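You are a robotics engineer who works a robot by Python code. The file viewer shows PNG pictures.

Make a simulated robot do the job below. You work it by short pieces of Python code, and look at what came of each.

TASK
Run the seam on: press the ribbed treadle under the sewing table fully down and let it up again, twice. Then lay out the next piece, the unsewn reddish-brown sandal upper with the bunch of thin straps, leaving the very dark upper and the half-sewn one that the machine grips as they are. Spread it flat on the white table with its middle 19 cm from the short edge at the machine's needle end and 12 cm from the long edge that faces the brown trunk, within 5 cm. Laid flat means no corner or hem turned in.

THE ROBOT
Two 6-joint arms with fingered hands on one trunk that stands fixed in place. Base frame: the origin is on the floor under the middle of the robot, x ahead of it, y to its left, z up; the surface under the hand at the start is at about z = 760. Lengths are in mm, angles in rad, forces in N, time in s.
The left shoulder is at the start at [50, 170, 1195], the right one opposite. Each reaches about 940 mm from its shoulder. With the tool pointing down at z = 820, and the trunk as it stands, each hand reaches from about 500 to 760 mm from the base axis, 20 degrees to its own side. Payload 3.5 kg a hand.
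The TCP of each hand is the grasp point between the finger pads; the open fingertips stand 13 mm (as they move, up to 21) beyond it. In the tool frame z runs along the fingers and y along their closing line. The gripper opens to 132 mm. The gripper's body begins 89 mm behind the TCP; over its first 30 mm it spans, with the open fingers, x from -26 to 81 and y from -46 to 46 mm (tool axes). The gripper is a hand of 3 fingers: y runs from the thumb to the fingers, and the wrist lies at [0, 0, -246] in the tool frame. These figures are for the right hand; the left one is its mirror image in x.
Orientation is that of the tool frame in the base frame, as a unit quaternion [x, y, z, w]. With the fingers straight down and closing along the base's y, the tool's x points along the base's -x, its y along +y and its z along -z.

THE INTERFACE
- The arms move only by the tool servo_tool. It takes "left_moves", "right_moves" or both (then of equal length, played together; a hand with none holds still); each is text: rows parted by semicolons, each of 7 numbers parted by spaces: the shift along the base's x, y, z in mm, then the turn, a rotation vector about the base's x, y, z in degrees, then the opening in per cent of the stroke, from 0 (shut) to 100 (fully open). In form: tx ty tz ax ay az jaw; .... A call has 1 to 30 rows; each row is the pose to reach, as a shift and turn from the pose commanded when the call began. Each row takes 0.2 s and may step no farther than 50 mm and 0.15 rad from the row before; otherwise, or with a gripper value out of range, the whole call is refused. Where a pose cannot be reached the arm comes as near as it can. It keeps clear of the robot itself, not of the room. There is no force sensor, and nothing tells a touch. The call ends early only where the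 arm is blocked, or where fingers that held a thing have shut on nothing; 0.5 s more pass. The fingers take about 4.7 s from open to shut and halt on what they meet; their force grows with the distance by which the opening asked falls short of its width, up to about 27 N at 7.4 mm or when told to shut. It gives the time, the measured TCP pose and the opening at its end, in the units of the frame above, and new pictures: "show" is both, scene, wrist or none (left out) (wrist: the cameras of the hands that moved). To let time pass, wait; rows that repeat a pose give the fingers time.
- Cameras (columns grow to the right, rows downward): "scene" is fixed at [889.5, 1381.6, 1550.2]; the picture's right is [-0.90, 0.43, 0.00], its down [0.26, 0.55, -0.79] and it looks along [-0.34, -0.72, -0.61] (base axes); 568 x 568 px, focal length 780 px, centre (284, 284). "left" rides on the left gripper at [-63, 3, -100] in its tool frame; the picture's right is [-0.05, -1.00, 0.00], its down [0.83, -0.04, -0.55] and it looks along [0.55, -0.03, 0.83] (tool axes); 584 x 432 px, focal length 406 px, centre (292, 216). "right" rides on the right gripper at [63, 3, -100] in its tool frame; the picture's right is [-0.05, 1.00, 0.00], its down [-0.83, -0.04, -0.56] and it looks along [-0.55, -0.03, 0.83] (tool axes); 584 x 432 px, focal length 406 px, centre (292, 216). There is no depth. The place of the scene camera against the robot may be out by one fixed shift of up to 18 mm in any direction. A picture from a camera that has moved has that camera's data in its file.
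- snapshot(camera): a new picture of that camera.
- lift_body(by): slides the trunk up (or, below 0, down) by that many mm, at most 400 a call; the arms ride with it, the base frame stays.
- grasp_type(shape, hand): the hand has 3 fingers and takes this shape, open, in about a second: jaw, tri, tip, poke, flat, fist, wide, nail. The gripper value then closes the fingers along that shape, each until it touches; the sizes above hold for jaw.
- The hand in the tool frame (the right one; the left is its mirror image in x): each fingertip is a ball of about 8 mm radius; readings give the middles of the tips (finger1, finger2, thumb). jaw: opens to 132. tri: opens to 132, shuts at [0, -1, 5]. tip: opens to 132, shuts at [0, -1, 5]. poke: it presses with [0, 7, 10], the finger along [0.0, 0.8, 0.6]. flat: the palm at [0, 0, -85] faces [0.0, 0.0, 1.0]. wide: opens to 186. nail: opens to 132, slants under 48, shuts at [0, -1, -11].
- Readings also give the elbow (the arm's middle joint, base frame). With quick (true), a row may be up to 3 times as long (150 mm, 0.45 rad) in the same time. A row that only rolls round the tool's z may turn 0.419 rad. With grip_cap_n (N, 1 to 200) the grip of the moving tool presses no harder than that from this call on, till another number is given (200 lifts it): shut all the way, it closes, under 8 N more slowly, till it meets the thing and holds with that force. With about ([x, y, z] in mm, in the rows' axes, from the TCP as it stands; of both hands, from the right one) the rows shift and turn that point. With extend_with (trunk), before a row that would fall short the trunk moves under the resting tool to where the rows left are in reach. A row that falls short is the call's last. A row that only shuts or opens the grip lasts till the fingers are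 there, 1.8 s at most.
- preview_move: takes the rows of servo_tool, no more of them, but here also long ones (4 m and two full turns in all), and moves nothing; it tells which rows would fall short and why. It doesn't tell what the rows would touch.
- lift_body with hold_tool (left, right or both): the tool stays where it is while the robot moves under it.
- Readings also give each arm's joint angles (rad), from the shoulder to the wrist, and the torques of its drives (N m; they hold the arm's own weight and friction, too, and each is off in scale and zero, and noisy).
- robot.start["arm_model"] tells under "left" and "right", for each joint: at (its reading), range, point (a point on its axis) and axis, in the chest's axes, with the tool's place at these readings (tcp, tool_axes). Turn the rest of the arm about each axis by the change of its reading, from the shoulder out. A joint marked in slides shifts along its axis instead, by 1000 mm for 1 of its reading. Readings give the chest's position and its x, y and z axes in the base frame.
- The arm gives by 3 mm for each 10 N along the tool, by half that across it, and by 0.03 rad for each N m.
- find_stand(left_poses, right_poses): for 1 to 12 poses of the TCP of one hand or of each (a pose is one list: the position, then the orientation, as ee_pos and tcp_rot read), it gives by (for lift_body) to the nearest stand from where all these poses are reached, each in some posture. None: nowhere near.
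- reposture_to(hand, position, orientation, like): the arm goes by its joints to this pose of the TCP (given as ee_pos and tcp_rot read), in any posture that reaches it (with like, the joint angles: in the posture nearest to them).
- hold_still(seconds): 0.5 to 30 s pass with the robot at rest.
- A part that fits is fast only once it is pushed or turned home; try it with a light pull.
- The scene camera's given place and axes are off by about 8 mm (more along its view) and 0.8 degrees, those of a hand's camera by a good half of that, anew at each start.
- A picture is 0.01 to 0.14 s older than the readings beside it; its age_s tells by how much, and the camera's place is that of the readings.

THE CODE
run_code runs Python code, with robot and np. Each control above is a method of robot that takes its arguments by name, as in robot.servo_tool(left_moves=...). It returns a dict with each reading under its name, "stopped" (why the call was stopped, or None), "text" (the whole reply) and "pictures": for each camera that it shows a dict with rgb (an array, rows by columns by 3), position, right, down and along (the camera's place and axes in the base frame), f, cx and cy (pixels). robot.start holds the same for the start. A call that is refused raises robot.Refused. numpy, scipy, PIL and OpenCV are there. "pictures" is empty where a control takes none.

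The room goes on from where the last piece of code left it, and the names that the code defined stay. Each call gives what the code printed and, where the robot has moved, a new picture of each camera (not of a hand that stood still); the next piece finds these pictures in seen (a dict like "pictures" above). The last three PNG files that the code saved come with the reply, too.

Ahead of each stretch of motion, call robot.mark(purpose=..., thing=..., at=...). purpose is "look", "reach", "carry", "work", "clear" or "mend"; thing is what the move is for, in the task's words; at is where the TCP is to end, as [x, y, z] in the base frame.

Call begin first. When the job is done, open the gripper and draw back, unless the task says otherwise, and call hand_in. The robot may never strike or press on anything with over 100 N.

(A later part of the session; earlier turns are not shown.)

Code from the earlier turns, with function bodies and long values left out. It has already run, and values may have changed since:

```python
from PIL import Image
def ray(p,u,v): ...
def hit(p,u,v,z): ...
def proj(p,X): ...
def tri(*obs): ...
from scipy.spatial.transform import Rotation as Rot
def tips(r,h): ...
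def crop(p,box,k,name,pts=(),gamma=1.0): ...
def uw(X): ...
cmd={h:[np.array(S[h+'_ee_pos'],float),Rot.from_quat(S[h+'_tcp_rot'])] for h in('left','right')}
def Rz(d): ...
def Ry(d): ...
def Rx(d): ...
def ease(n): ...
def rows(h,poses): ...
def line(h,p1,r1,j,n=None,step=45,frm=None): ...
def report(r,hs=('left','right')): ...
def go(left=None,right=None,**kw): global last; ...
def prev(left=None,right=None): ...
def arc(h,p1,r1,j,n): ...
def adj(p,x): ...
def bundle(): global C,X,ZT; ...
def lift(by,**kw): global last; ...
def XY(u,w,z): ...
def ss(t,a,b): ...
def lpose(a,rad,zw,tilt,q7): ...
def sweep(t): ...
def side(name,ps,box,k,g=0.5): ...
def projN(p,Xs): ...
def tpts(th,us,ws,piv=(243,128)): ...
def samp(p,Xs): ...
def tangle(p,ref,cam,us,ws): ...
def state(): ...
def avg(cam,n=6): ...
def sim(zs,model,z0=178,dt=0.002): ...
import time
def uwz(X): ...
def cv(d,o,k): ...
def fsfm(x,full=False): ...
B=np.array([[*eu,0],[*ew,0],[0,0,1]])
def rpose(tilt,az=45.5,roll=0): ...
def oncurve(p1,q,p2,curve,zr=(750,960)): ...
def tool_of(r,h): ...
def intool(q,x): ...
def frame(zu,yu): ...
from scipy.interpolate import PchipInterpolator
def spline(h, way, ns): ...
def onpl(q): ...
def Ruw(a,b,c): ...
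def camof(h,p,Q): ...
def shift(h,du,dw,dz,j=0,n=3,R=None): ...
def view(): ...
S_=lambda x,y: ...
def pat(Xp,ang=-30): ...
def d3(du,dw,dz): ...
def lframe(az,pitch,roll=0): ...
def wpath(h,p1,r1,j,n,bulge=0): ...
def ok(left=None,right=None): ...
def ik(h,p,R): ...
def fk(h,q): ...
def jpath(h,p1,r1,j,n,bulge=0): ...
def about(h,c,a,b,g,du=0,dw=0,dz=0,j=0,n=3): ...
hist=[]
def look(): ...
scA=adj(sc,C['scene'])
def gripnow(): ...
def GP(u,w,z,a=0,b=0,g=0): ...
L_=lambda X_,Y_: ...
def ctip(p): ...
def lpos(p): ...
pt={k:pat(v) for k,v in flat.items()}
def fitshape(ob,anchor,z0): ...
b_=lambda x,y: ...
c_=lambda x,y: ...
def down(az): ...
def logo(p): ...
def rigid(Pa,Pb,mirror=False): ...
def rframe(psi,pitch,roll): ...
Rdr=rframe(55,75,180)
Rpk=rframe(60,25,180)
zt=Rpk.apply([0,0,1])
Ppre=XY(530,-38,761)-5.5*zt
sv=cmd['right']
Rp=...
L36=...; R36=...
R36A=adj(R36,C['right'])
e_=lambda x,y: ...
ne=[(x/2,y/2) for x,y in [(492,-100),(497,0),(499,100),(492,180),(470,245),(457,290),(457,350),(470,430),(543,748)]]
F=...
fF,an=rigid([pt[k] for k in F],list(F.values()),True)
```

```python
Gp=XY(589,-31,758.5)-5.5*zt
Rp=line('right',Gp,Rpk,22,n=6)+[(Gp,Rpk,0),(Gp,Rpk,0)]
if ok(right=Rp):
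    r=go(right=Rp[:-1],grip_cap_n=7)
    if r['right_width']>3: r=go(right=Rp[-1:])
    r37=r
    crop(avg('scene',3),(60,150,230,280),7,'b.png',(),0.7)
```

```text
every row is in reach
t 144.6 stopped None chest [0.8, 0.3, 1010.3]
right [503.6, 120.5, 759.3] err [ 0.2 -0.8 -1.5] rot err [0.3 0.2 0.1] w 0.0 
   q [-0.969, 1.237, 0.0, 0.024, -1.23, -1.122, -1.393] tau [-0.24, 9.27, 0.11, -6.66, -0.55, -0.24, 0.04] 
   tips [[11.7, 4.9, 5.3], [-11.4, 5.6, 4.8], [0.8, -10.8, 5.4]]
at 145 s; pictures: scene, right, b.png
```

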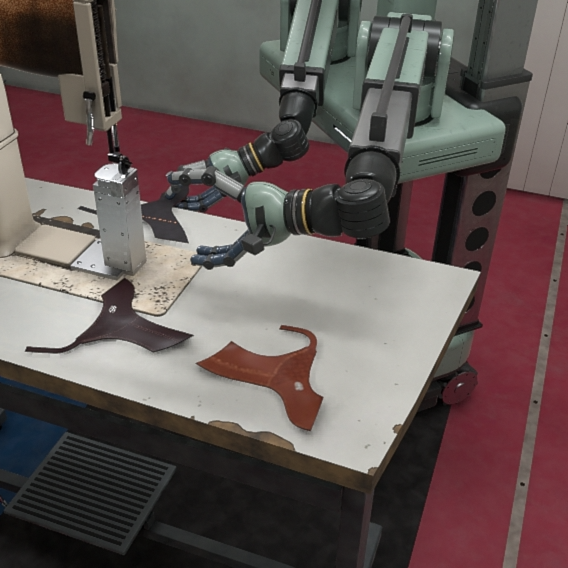

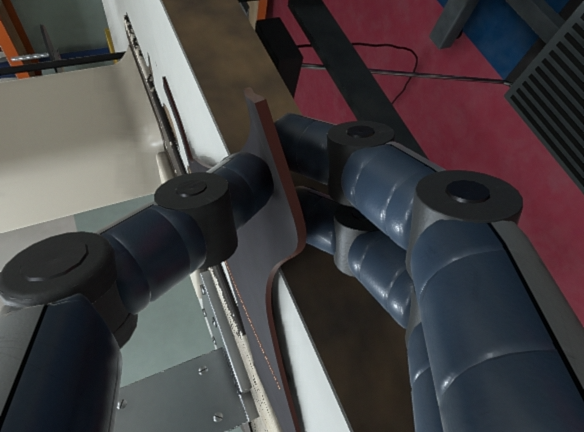

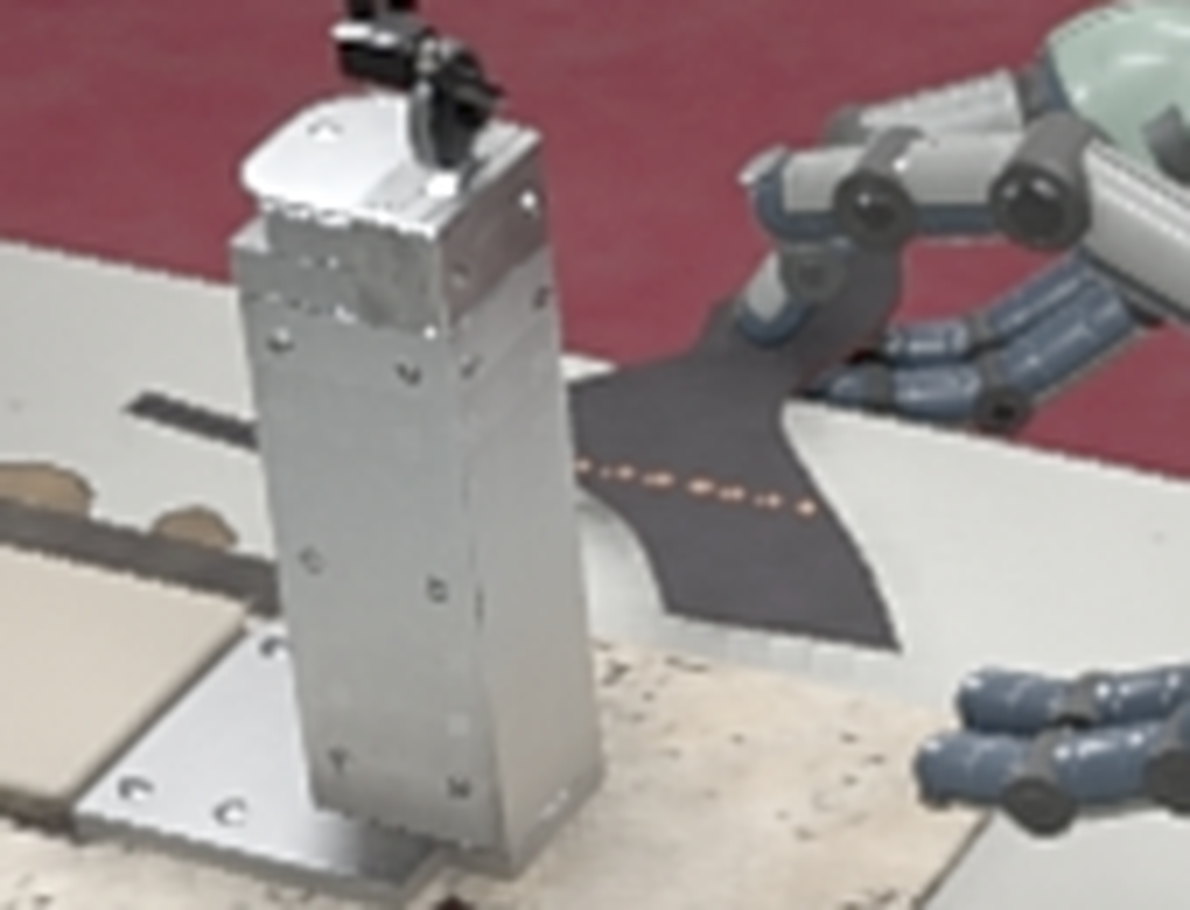

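```python
def gpath(way,ns,j=0):
    T=np.r_[0,np.cumsum(ns)];Y=np.array(way,float);f=PchipInterpolator(np.r_[-1,T,T[-1]+1],np.r_[Y[:1],Y,Y[-1:]]);out=[]
    for t in range(1,T[-1]+1):
        y=f(t);R=rframe(*y[3:]);out.append((XY(*y[:3])-R.apply([0,0,5.5]),R,j))
    return out
gcur=(503,38,1015,39,14,28)
Rp=gpath([(589,-31,758.5,60,25,180),(582,-14,850,57,23,172),(545,15,950,49,19,105),(510,35,1005,41,15,42),gcur],[5,10,9,3])
pp=cmd['right'];mx=0
for p,R,j in Rp: mx=max(mx,(R*pp[1].inv()).magnitude());pp=(p,R)
print(mx)
if ok(right=Rp):
    robot.mark(purpose='mend',thing='half-sewn upper, back under the roller foot',at=[float(x) for x in XY(482,150,935)])
    r=go(right=Rp);r38=r;time.sleep(0.7)
    R38=avg('right',2);s38=avg('scene',4);L38=avg('left',2)
    crop(s38,(20,40,240,240),5,'a.png',(),0.7);crop(L38,(0,0,584,432),2,'b.png',(),0.7)
```

```text
0.137268732930266
every row is in reach
t 150.7 stopped None chest [0.8, 0.4, 1010.3]
right [491.3, 228.3, 1015.6] err [ 1.3 -0.6 -0.7] rot err [ 0.2 -0.3  0.1] w 0.0 
   q [-1.068, 1.723, 0.0, 0.007, -1.187, -1.023, 0.747] tau [-0.07, 9.63, 0.04, 4.15, -0.65, 0.3, 0.08] 
   tips [[12.7, 4.1, 6.3], [-12.5, 7.8, 5.2], [0.8, -10.8, 5.4]]
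at 151 s; pictures: scene, right, a.png, b.png
```

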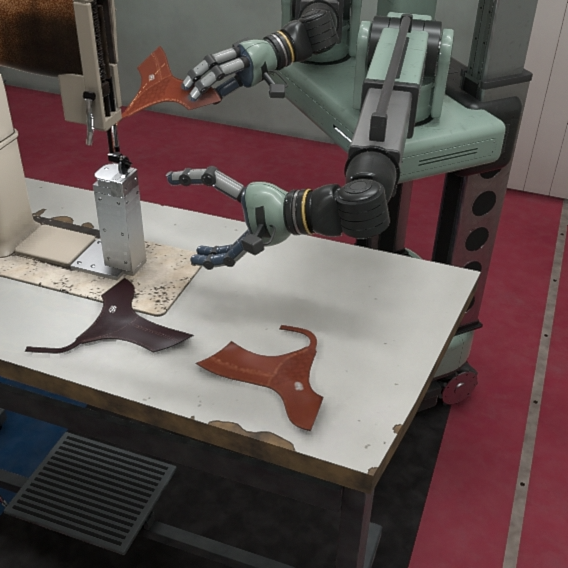

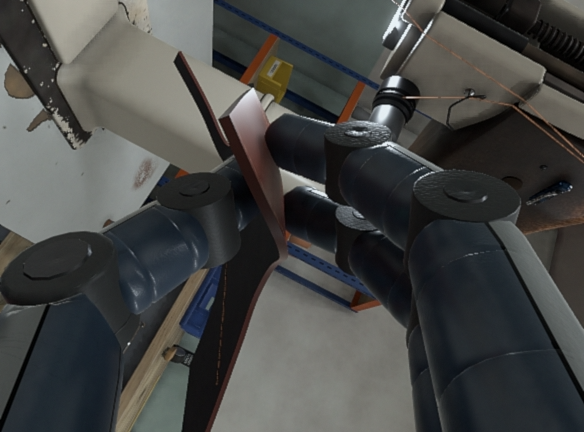

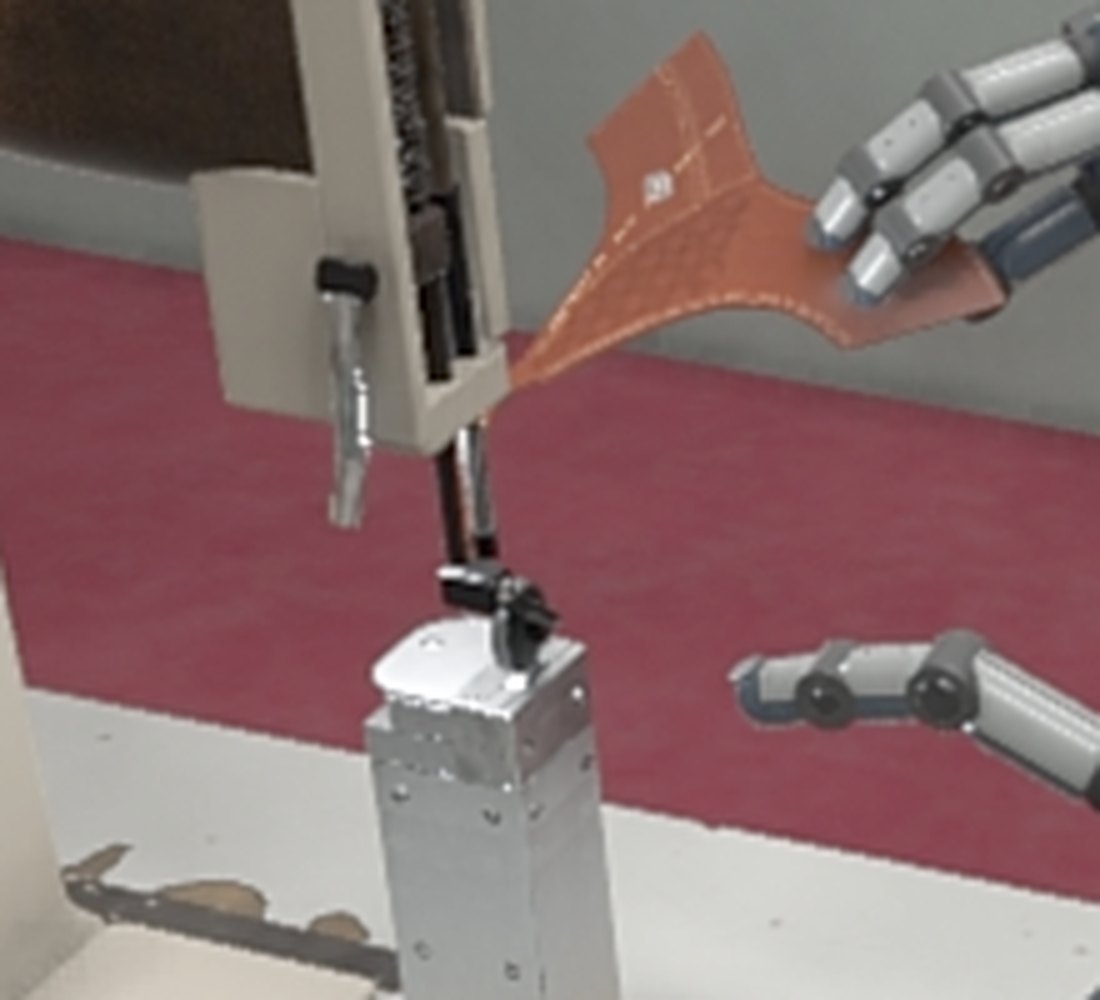

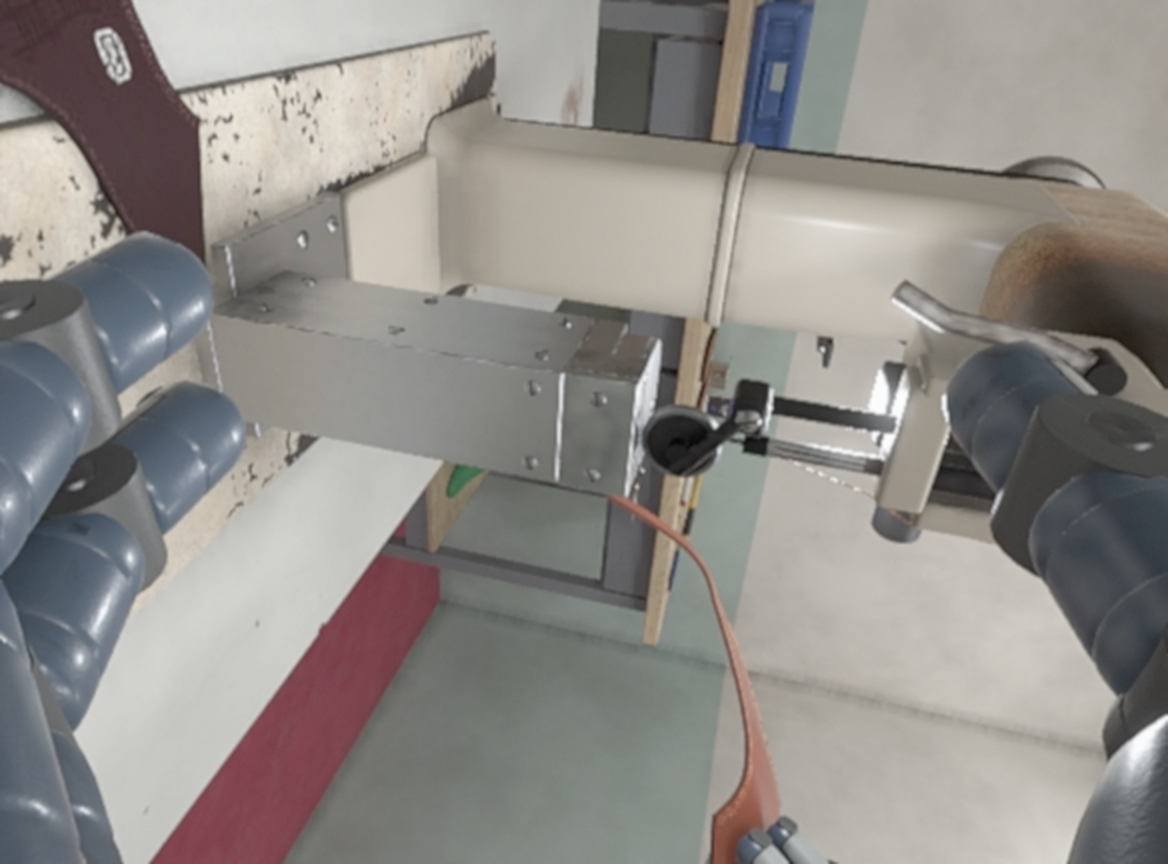

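```python
RA=adj(R38,C['right']);LA=adj(L38,C['left']);e_=lambda x,y:(20+x/5,40+y/5)
tipP,e1=tri((LA,305,248),(RA,178,56));print('tip',uwz(tipP),e1)
fe=[(x/2,y/2) for x,y in [(700,565),(716,610),(728,660),(740,710),(746,760),(738,795),(715,818),(712,860)]]
FEp=[]
for q in [(545,378),(610,338),(680,310),(750,303),(800,315),(845,350)]:
    v=oncurve(scA,e_(*q),LA,fe,(900,1060));FEp.append(v[0]);print('far',uwz(v[0]),v[1])
st=[(224,240),(224,265),(223,300),(221,345),(218,385),(217,400)]
STp=[]
for q in [(600,265),(625,228),(657,185),(690,155),(718,122)]:
    v=oncurve(scA,e_(*q),RA,st,(900,1060));STp.append(v[0]);print('st',uwz(v[0]),v[1])
Pq=np.array(FEp[:4]+STp[:3]);cq=Pq.mean(0);nq=np.linalg.svd(Pq-cq)[2][2];nq*=np.sign(nq[2]);print('n',np.round(B@nq,2).tolist(),np.round((Pq-cq)@nq,1))
ax=np.cross(nq,[0,0,1]);Ql=Rot.from_rotvec(ax/np.linalg.norm(ax)*np.arcsin(np.linalg.norm(ax)))
Rl=Ql*cmd['right'][1];M_=B@Rl.as_matrix();print('psi',np.degrees(np.arctan2(M_[0,2],M_[1,2])),'pitch',-np.degrees(np.arcsin(M_[2,2])),'roll',np.degrees(np.arctan2(-M_[2,0],M_[2,1])))
g_=gripnow()
for nm,Pp in [('tip',tipP)]+[('far',x) for x in FEp]+[('st',x) for x in STp]: print(nm,B@Ql.apply(Pp-g_))
```

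```text
tip [604.3 125.2 922.4] [1.7, 1.7]
far [593.1  86.2 981. ] 0.2
far [576.1  71.6 991.8] 0.2
far [ 554.6   62.2 1001.2] 0.1
far [ 530.2   59.8 1006.8] 0.1
far [ 512.2   60.1 1005.8] 0.2
far [494.7  64.5 998.5] 0.1
st [597.5  36.5 999.5] 1.6
st [ 594.7   22.6 1007.5] 0.4
st [ 591.     5.1 1016.5] 0.2
st [ 584.9   -8.3 1023. ] 0.2
st [ 581.2  -23.  1029.8] 0.3
n [0.22, 0.38, 0.9] [ 0.1  0.4  0.7 -0.7 -1.2  0.   0.6]
psi 38.918179249236594 pitch -11.737166179415723 roll 23.9647841435992
tip [115.1 110.9 -27.8]
far [93.  53.2  7.5]
far [74.6 36.3  7.8]
far [52.  25.   8.1]
far [27.1 21.7  6.8]
far [ 9.9 23.2  2.1]
far [-5.9 30.7 -6.6]
st [95.4  0.   6.2]
st [ 91.5 -15.8   7.5]
st [ 86.7 -35.2   8.1]
st [ 79.9 -49.8   7.5]
st [ 75.5 -65.8   7.1]
at 151 s; pictures: none, as the robot has not moved
```

```python
gn=(484,136,952,32,-11,24)
Rp=gpath([gcur,(493,84,1004,35,-3,26),gn],[5,6]);
def look():
    Lx=avg('left',4);Rx_=avg('right',2);sx=avg('scene',4);hist.append((Lx,Rx_,sx))
    ims=[]
    for hh in hist[-2:]:
        crop(hh[0],(285,140,350,310),8,'a.png',(),0.65);ims.append(np.rot90(np.array(Image.open('a.png'))))
    Image.fromarray(np.vstack(ims)).save('a.png')
    side('c.png',[h_[2] for h_ in hist[-2:]],(60,115,210,225),5.5,0.8)
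if ok(right=Rp):
    r=go(right=Rp);gcur=gn;time.sleep(0.7);hist=[];look()
```

```text
every row is in reach
t 153.7 stopped None chest [0.8, 0.4, 1010.3]
right [546.3, 311.4, 950.5] err [ 1.1 -0.  -0.5] rot err [ 0.3 -0.3  0.1] w 0.0 
   q [-1.018, 1.36, 0.0, 0.091, -2.025, -0.878, 1.613] tau [-0.21, 12.0, 0.13, -4.22, -0.74, -0.57, 0.1] 
   tips [[12.5, 4.1, 6.4], [-12.5, 7.8, 5.2], [0.6, -9.0, 4.6]]
at 154 s; pictures: scene, right, a.png, c.png
```

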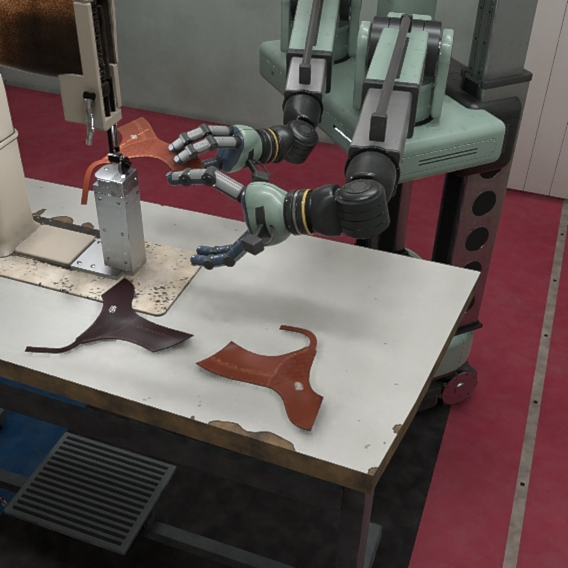

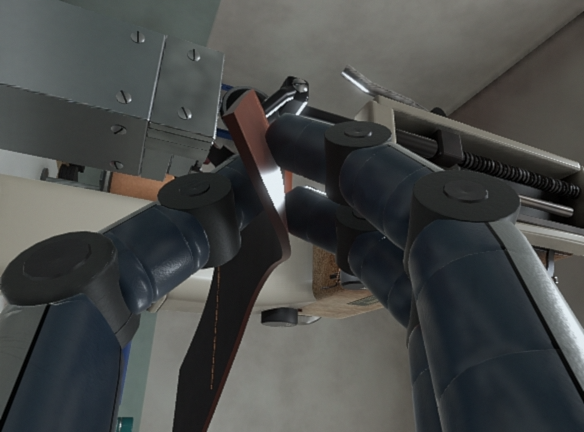

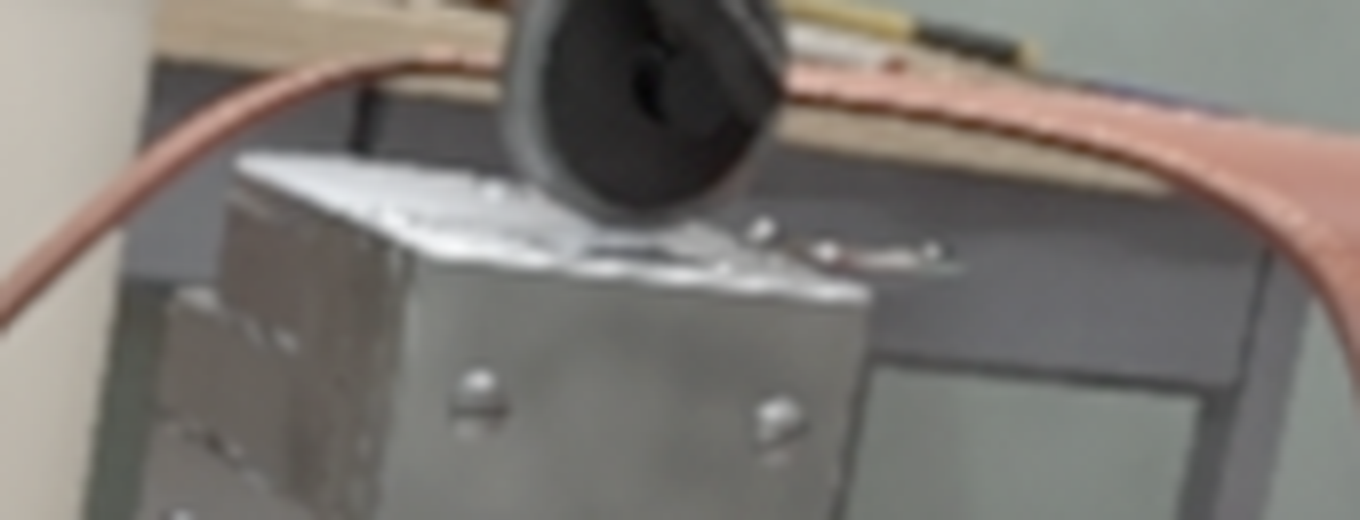

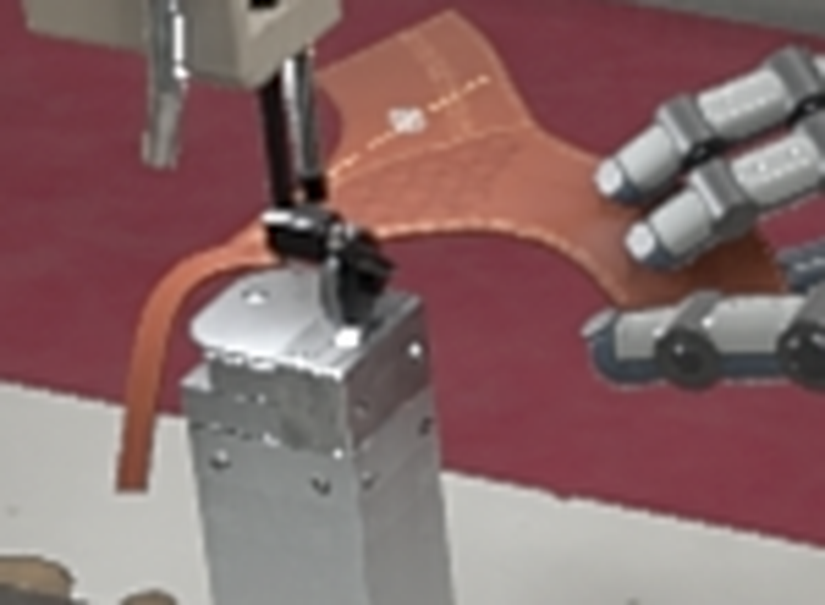

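```python
Lx,Rx_,sx=hist[-1];LA=adj(Lx,C['left'])
L_=lambda X_,Y_:(350-Y_/8,140+X_/8)
fe=[L_(*q) for q in [(350,72),(440,63),(790,90),(950,115),(1100,150),(1200,195),(1300,270)]]
E=[]
for q in [(262,264),(372,238),(410,232),(470,227),(520,236)]:
    v=oncurve(scA,(60+q[0]/5.5,115+q[1]/5.5),LA,fe,(900,990));E.append(uwz(v[0]));print(E[-1],v[1])
E=np.array(E)[::-1];ew_=np.interp(541,E[:,0],E[:,1]);ez_=np.interp(541,E[:,0],E[:,2]);print(ew_,ez_)
zf=952-(ez_-941);wf=136+(194.5-ew_);print(zf,wf)
if 930<zf<940 and 150<wf<165:
    gn=(485,wf,zf,32,-12,24)
    Rp=gpath([gcur,(485,wf-14,zf+1,32,-12,24),gn],[3,4])
    if ok(right=Rp): r=go(right=Rp);gcur=gn;look()
```

```text
[571.5 199.  954.8] 0.1
[546.8 180.3 958.5] 0.2
[537.9 174.4 959.2] 0.1
[523.7 165.6 959.2] 0.0
[509.7 162.7 957.8] 0.1
176.4581301010159 958.988910983537
934.011089016463 154.0418698989841
every row is in reach
t 155.5 stopped None chest [0.8, 0.4, 1010.3]
right [559.0, 321.8, 932.1] err [ 0.4 -1.8 -0.8] rot err [ 0.2  0.2 -0.2] w 0.0 
   q [-1.009, 1.326, 0.0, 0.112, -2.066, -0.892, 1.667] tau [-0.66, 13.2, 0.1, -5.11, -0.59, -0.55, 0.02] 
   tips [[12.5, 4.1, 6.4], [-12.5, 7.8, 5.2], [0.6, -9.0, 4.6]]
at 156 s; pictures: scene, right, a.png, c.png
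```

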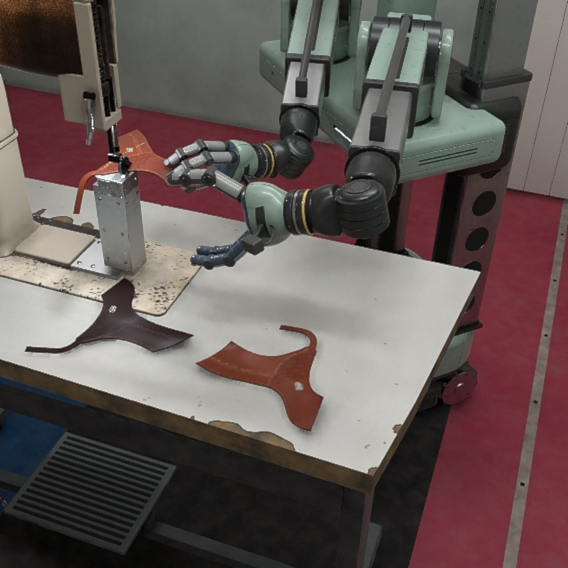

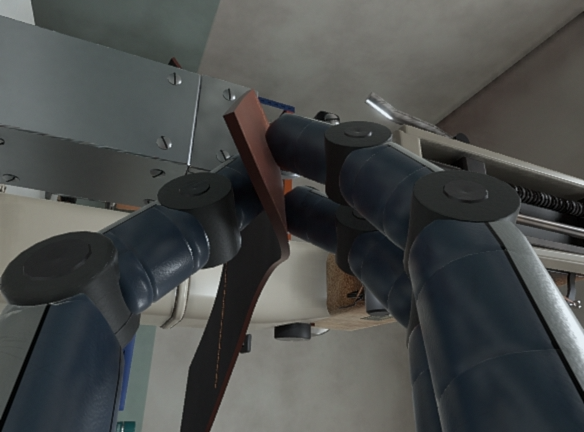

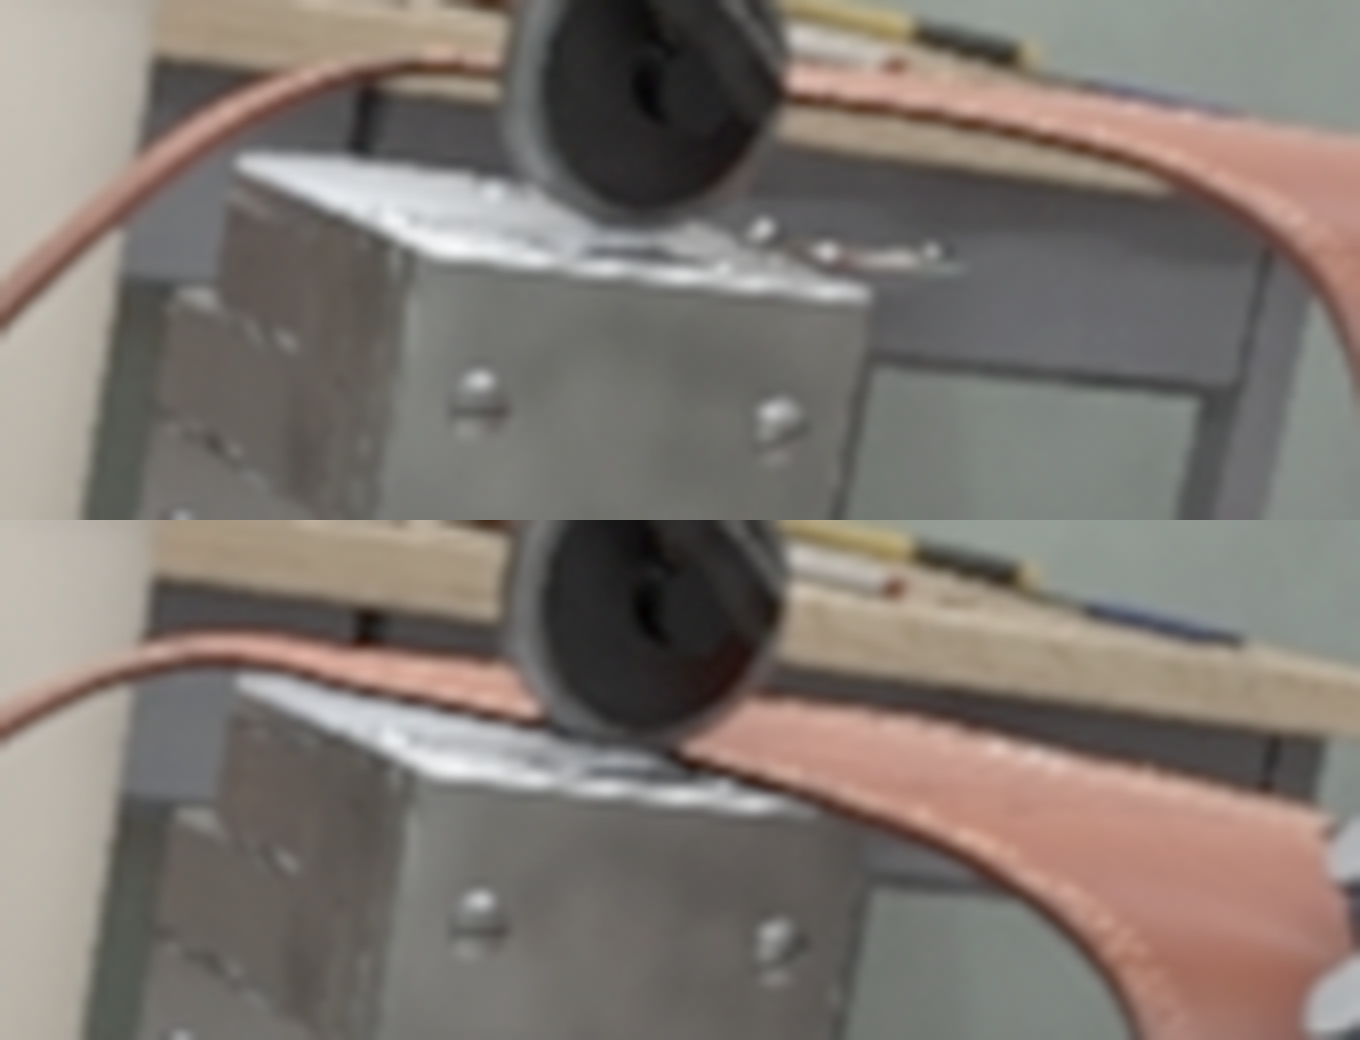

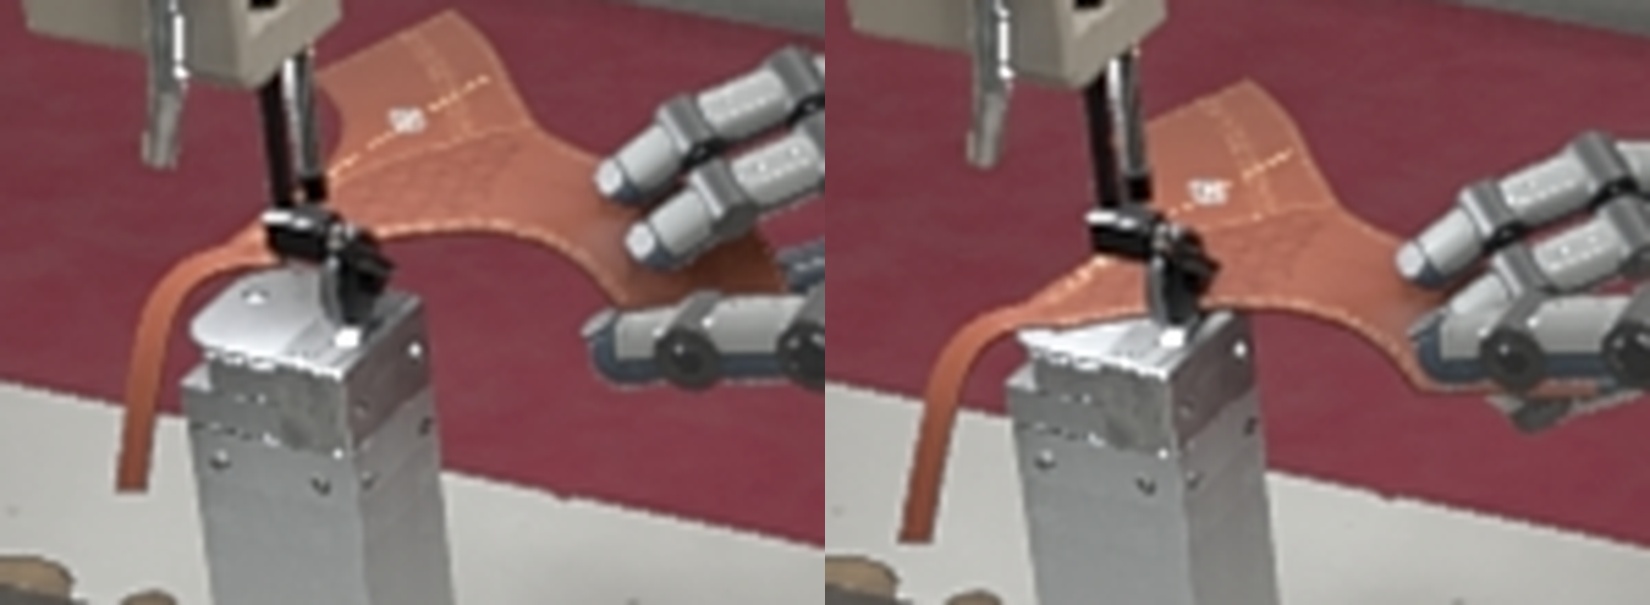

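```python
gn=(485.5,gcur[1]+5.5,935.5,31,-12,23)
Rp=gpath([gcur,gn],[4])
r=go(right=Rp);gcur=gn;look()
```

```text
t 157.1 stopped None chest [0.8, 0.4, 1010.3]
right [564.1, 327.9, 933.7] err [ 1.3  0.8 -0.7] rot err [ 0.1 -0.2  0. ] w 0.0 
   q [-1.0, 1.328, 0.0, 0.115, -2.089, -0.869, 1.702] tau [0.16, 12.85, 0.18, -4.64, -0.68, -0.39, 0.12] 
   tips [[12.5, 4.1, 6.4], [-12.5, 7.8, 5.2], [0.6, -9.0, 4.6]]
at 157 s; pictures: scene, right, a.png, c.png
```

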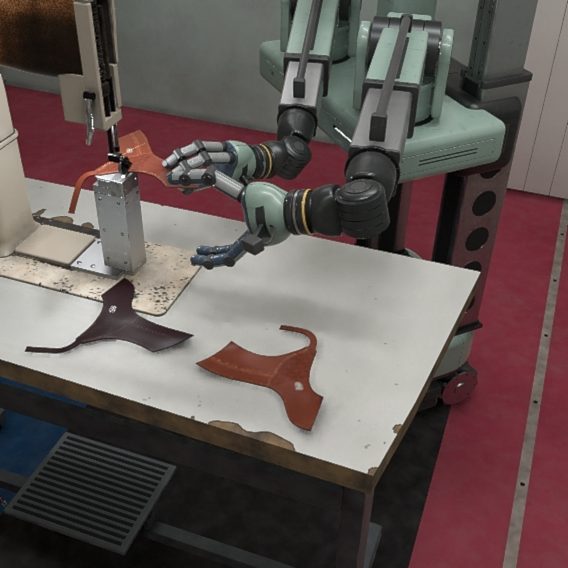

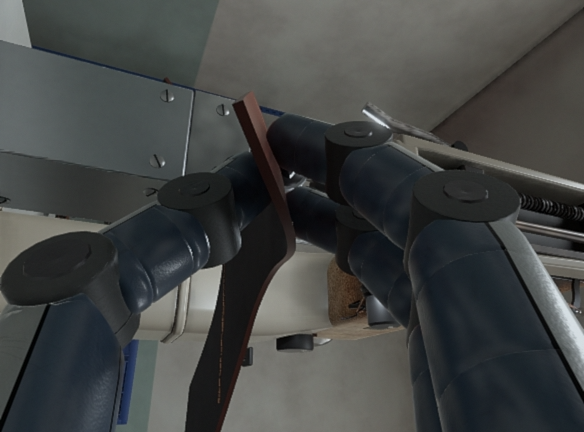

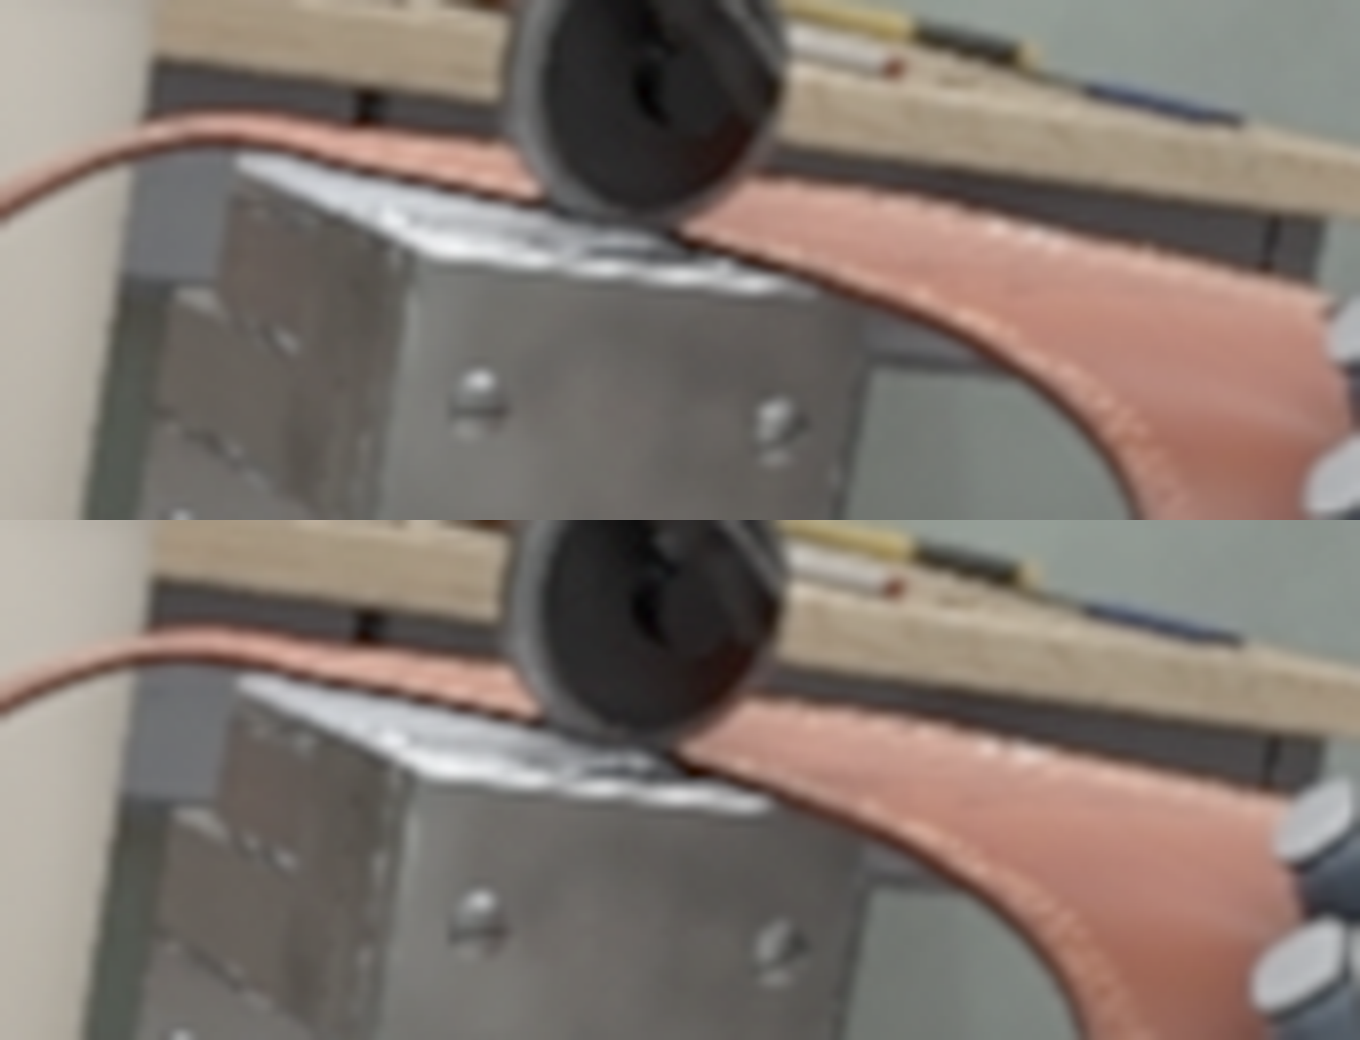

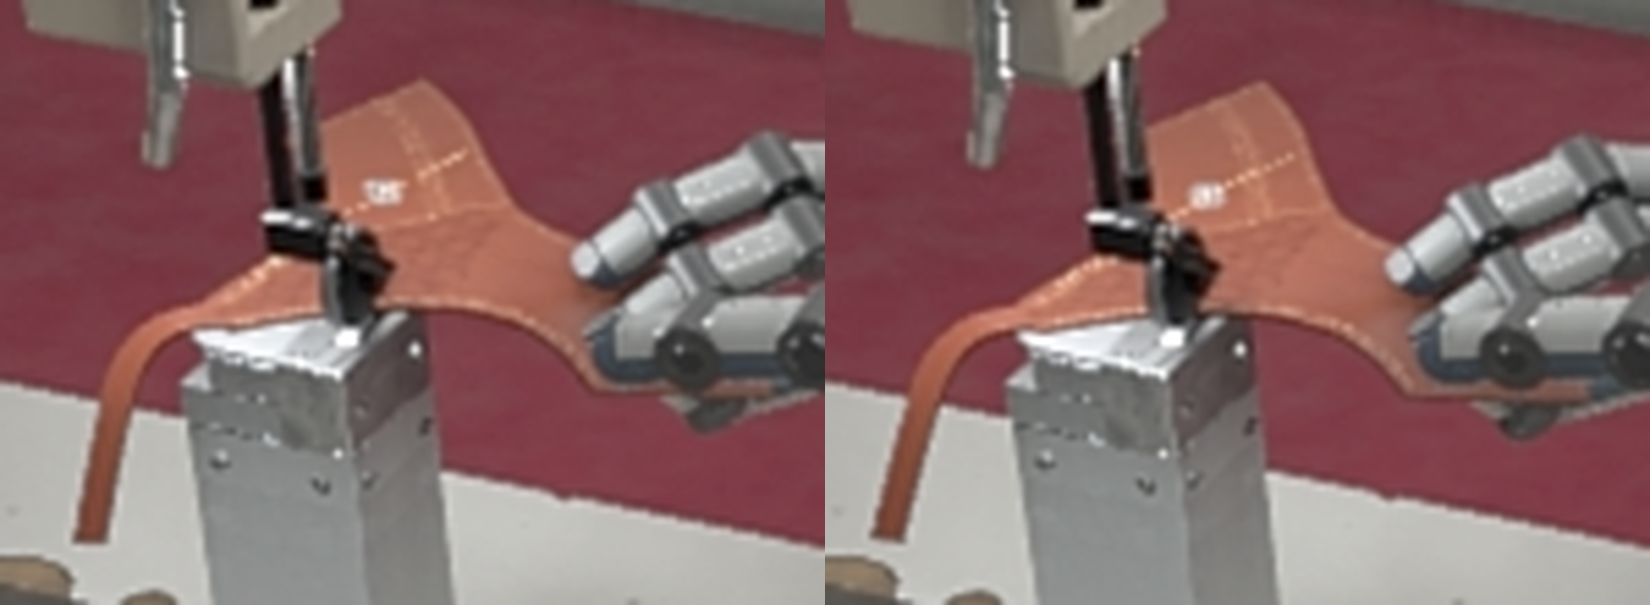

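```python
robot.mark(purpose='clear',thing='half-sewn upper',at=[float(x) for x in cmd['right'][0]+d3(-36,-85,-12)])
r=go(right=[(cmd['right'][0],cmd['right'][1],42)]);time.sleep(1);look()
crop(hist[-1][0],(100,0,484,432),2.5,'b.png',(),0.7)
```

```text
t 158.3 stopped None chest [0.8, 0.4, 1010.3]
right [564.3, 328.1, 933.9] err [ 1.5  1.  -0.5] rot err [ 0.1 -0.2  0.2] w 54.9 
   q [-0.998, 1.328, 0.0, 0.115, -2.093, -0.866, 1.703] tau [-0.26, 12.58, 0.06, -5.53, -0.57, -0.63, 0.07] 
   tips [[12.0, 35.7, 5.9], [-11.4, 35.0, 4.9], [0.0, -37.1, 3.9]]
at 159 s; pictures: scene, right, a.png, c.png, b.png
```

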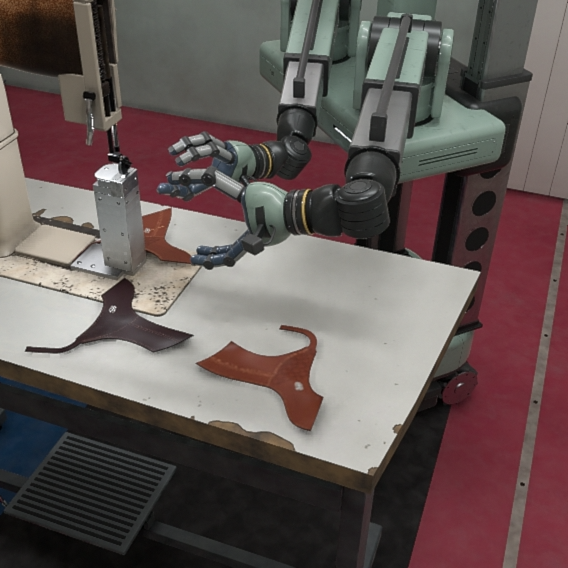

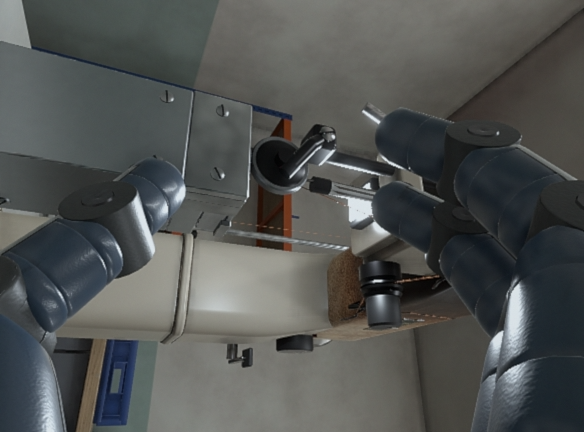

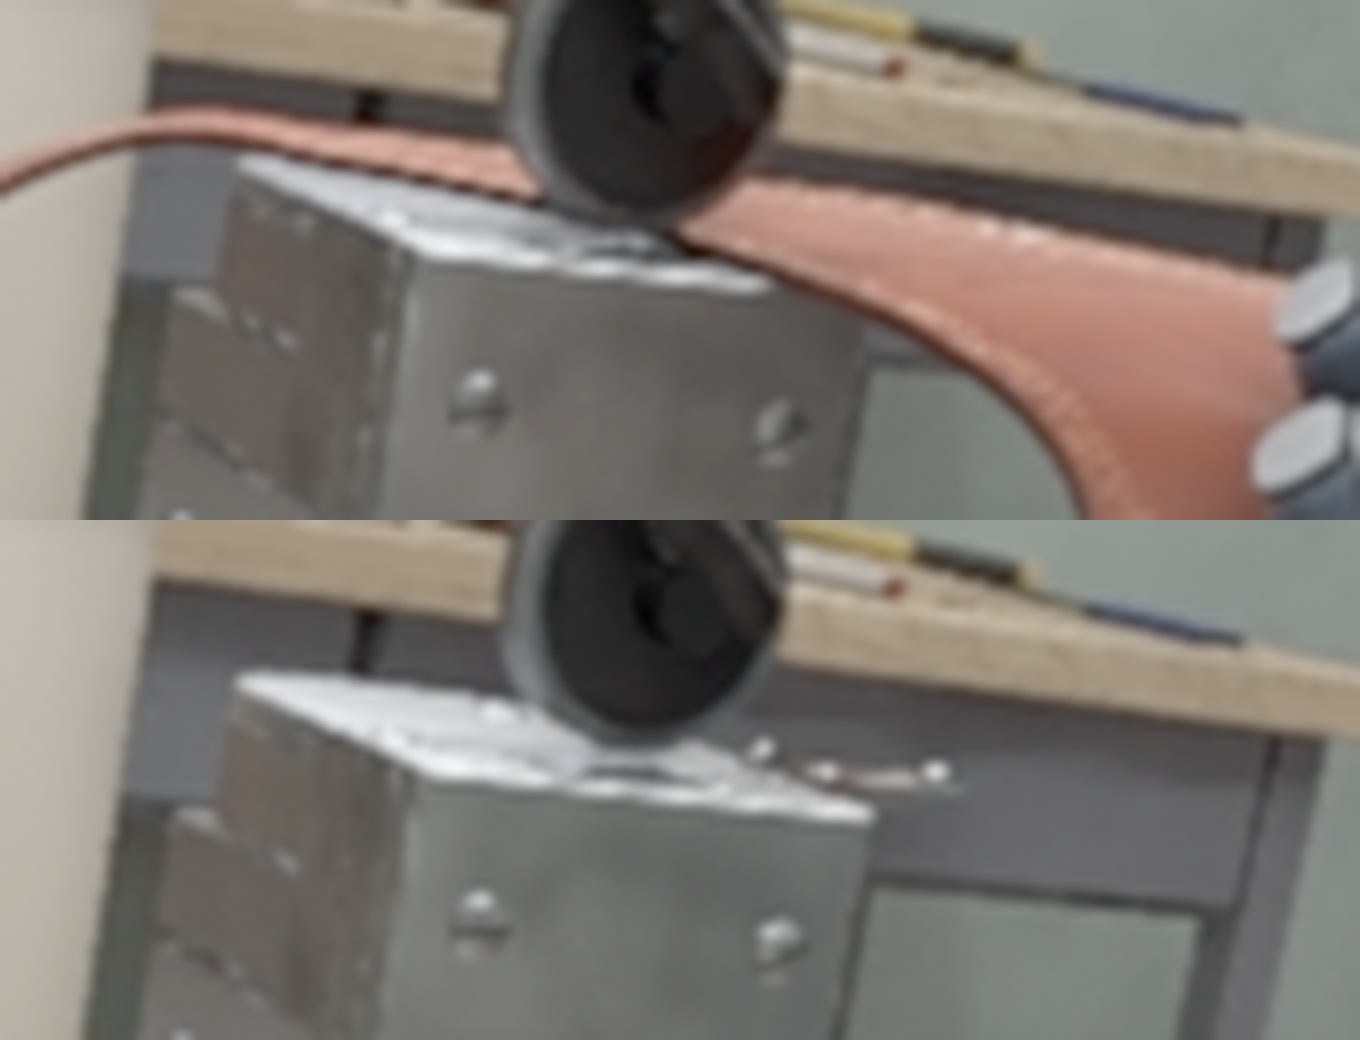

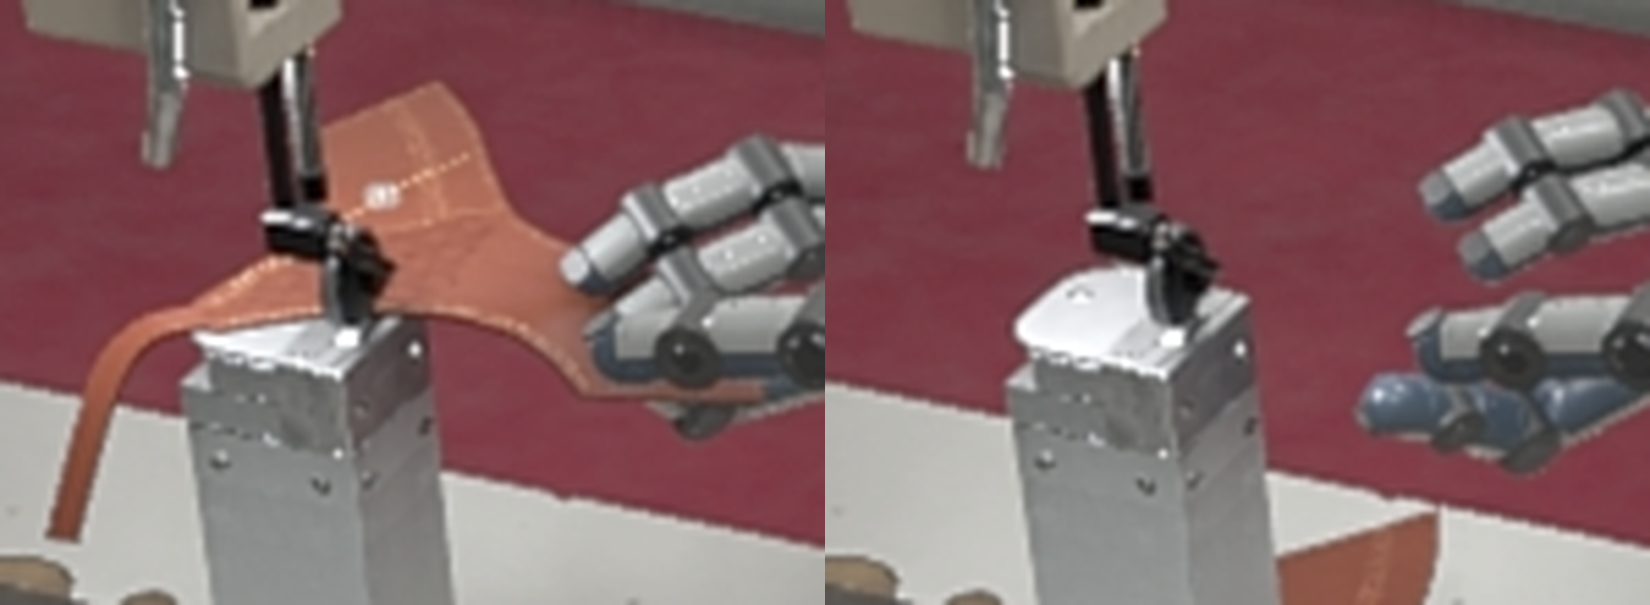

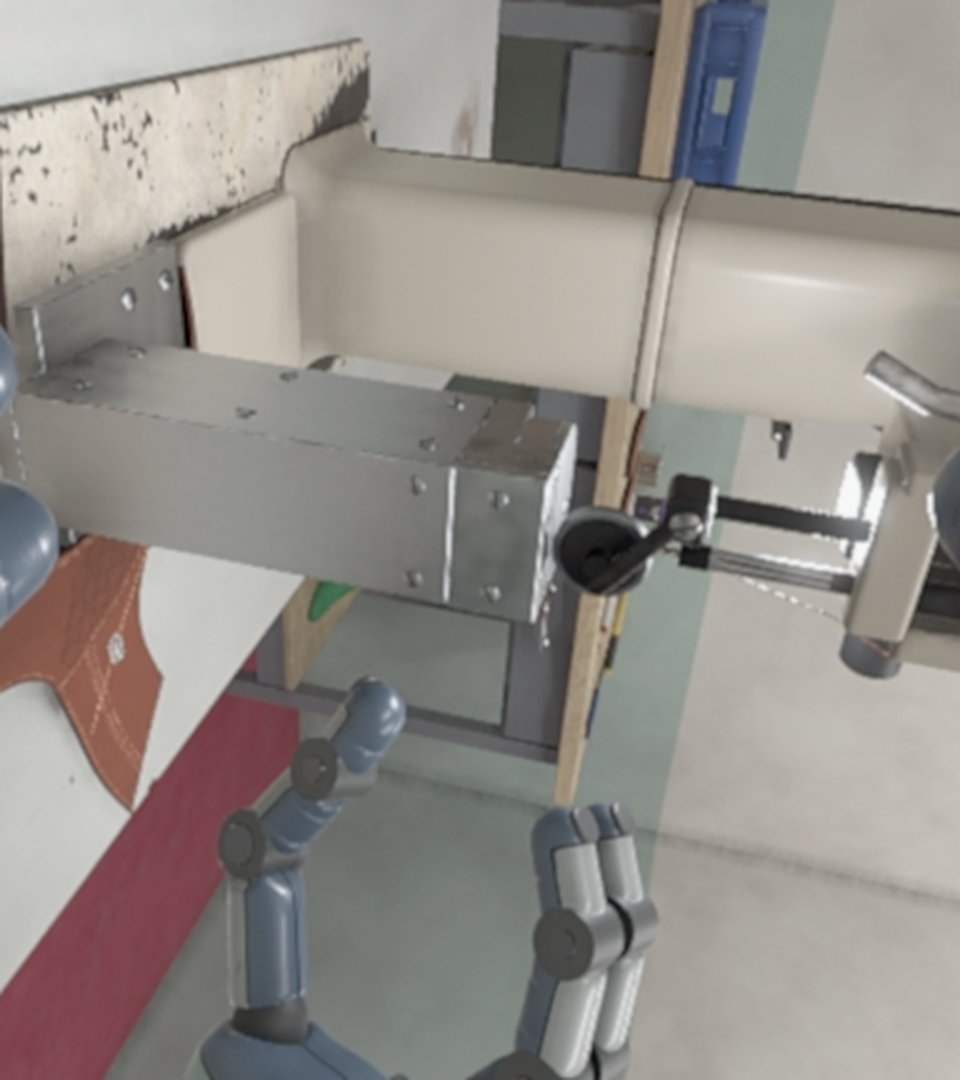

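```python
s40=avg('scene',6);L40=avg('left',3);LA=adj(L40,C['left'])
crop(s40,(60,180,230,300),7,'a.png',(),0.7);crop(L40,(0,60,300,400),3,'b.png',(),0.7)
l_=lambda x,y:(100+x/2.5,y/2.5)
F={k:uw(hit(LA,*l_(*q),z)) for k,(q,z) in dict(a=((133,811),763),b=((163,680),763),logo=((116,648),764),g=((57,690),764)).items()}
fF,an=rigid([pt[k] for k in F],list(F.values()));print(F,an,fF([pt[k] for k in F])-np.array(list(F.values())))
print({k:fF(pt[k]) for k in('c','d','e')},'com',fF([63,0]),'tip',fF([96,138]))
```

```text
{'a': array([576.2,  -1.7]), 'b': array([612.1,  47.3]), 'logo': array([579.6,  89.4]), 'g': array([540.6,  97.6])} -24.05988889825909 [[ 0.7 -2.5]
 [ 0.5 -0.6]
 [-0.9  1.2]
 [-0.3  1.9]]
{'c': array([460.1, 157. ]), 'd': array([510.2, 173.7]), 'e': array([614.4, 168.1])} com [565.1 116. ] tip [651.5 228.6]
at 159 s; pictures: a.png, b.png
```

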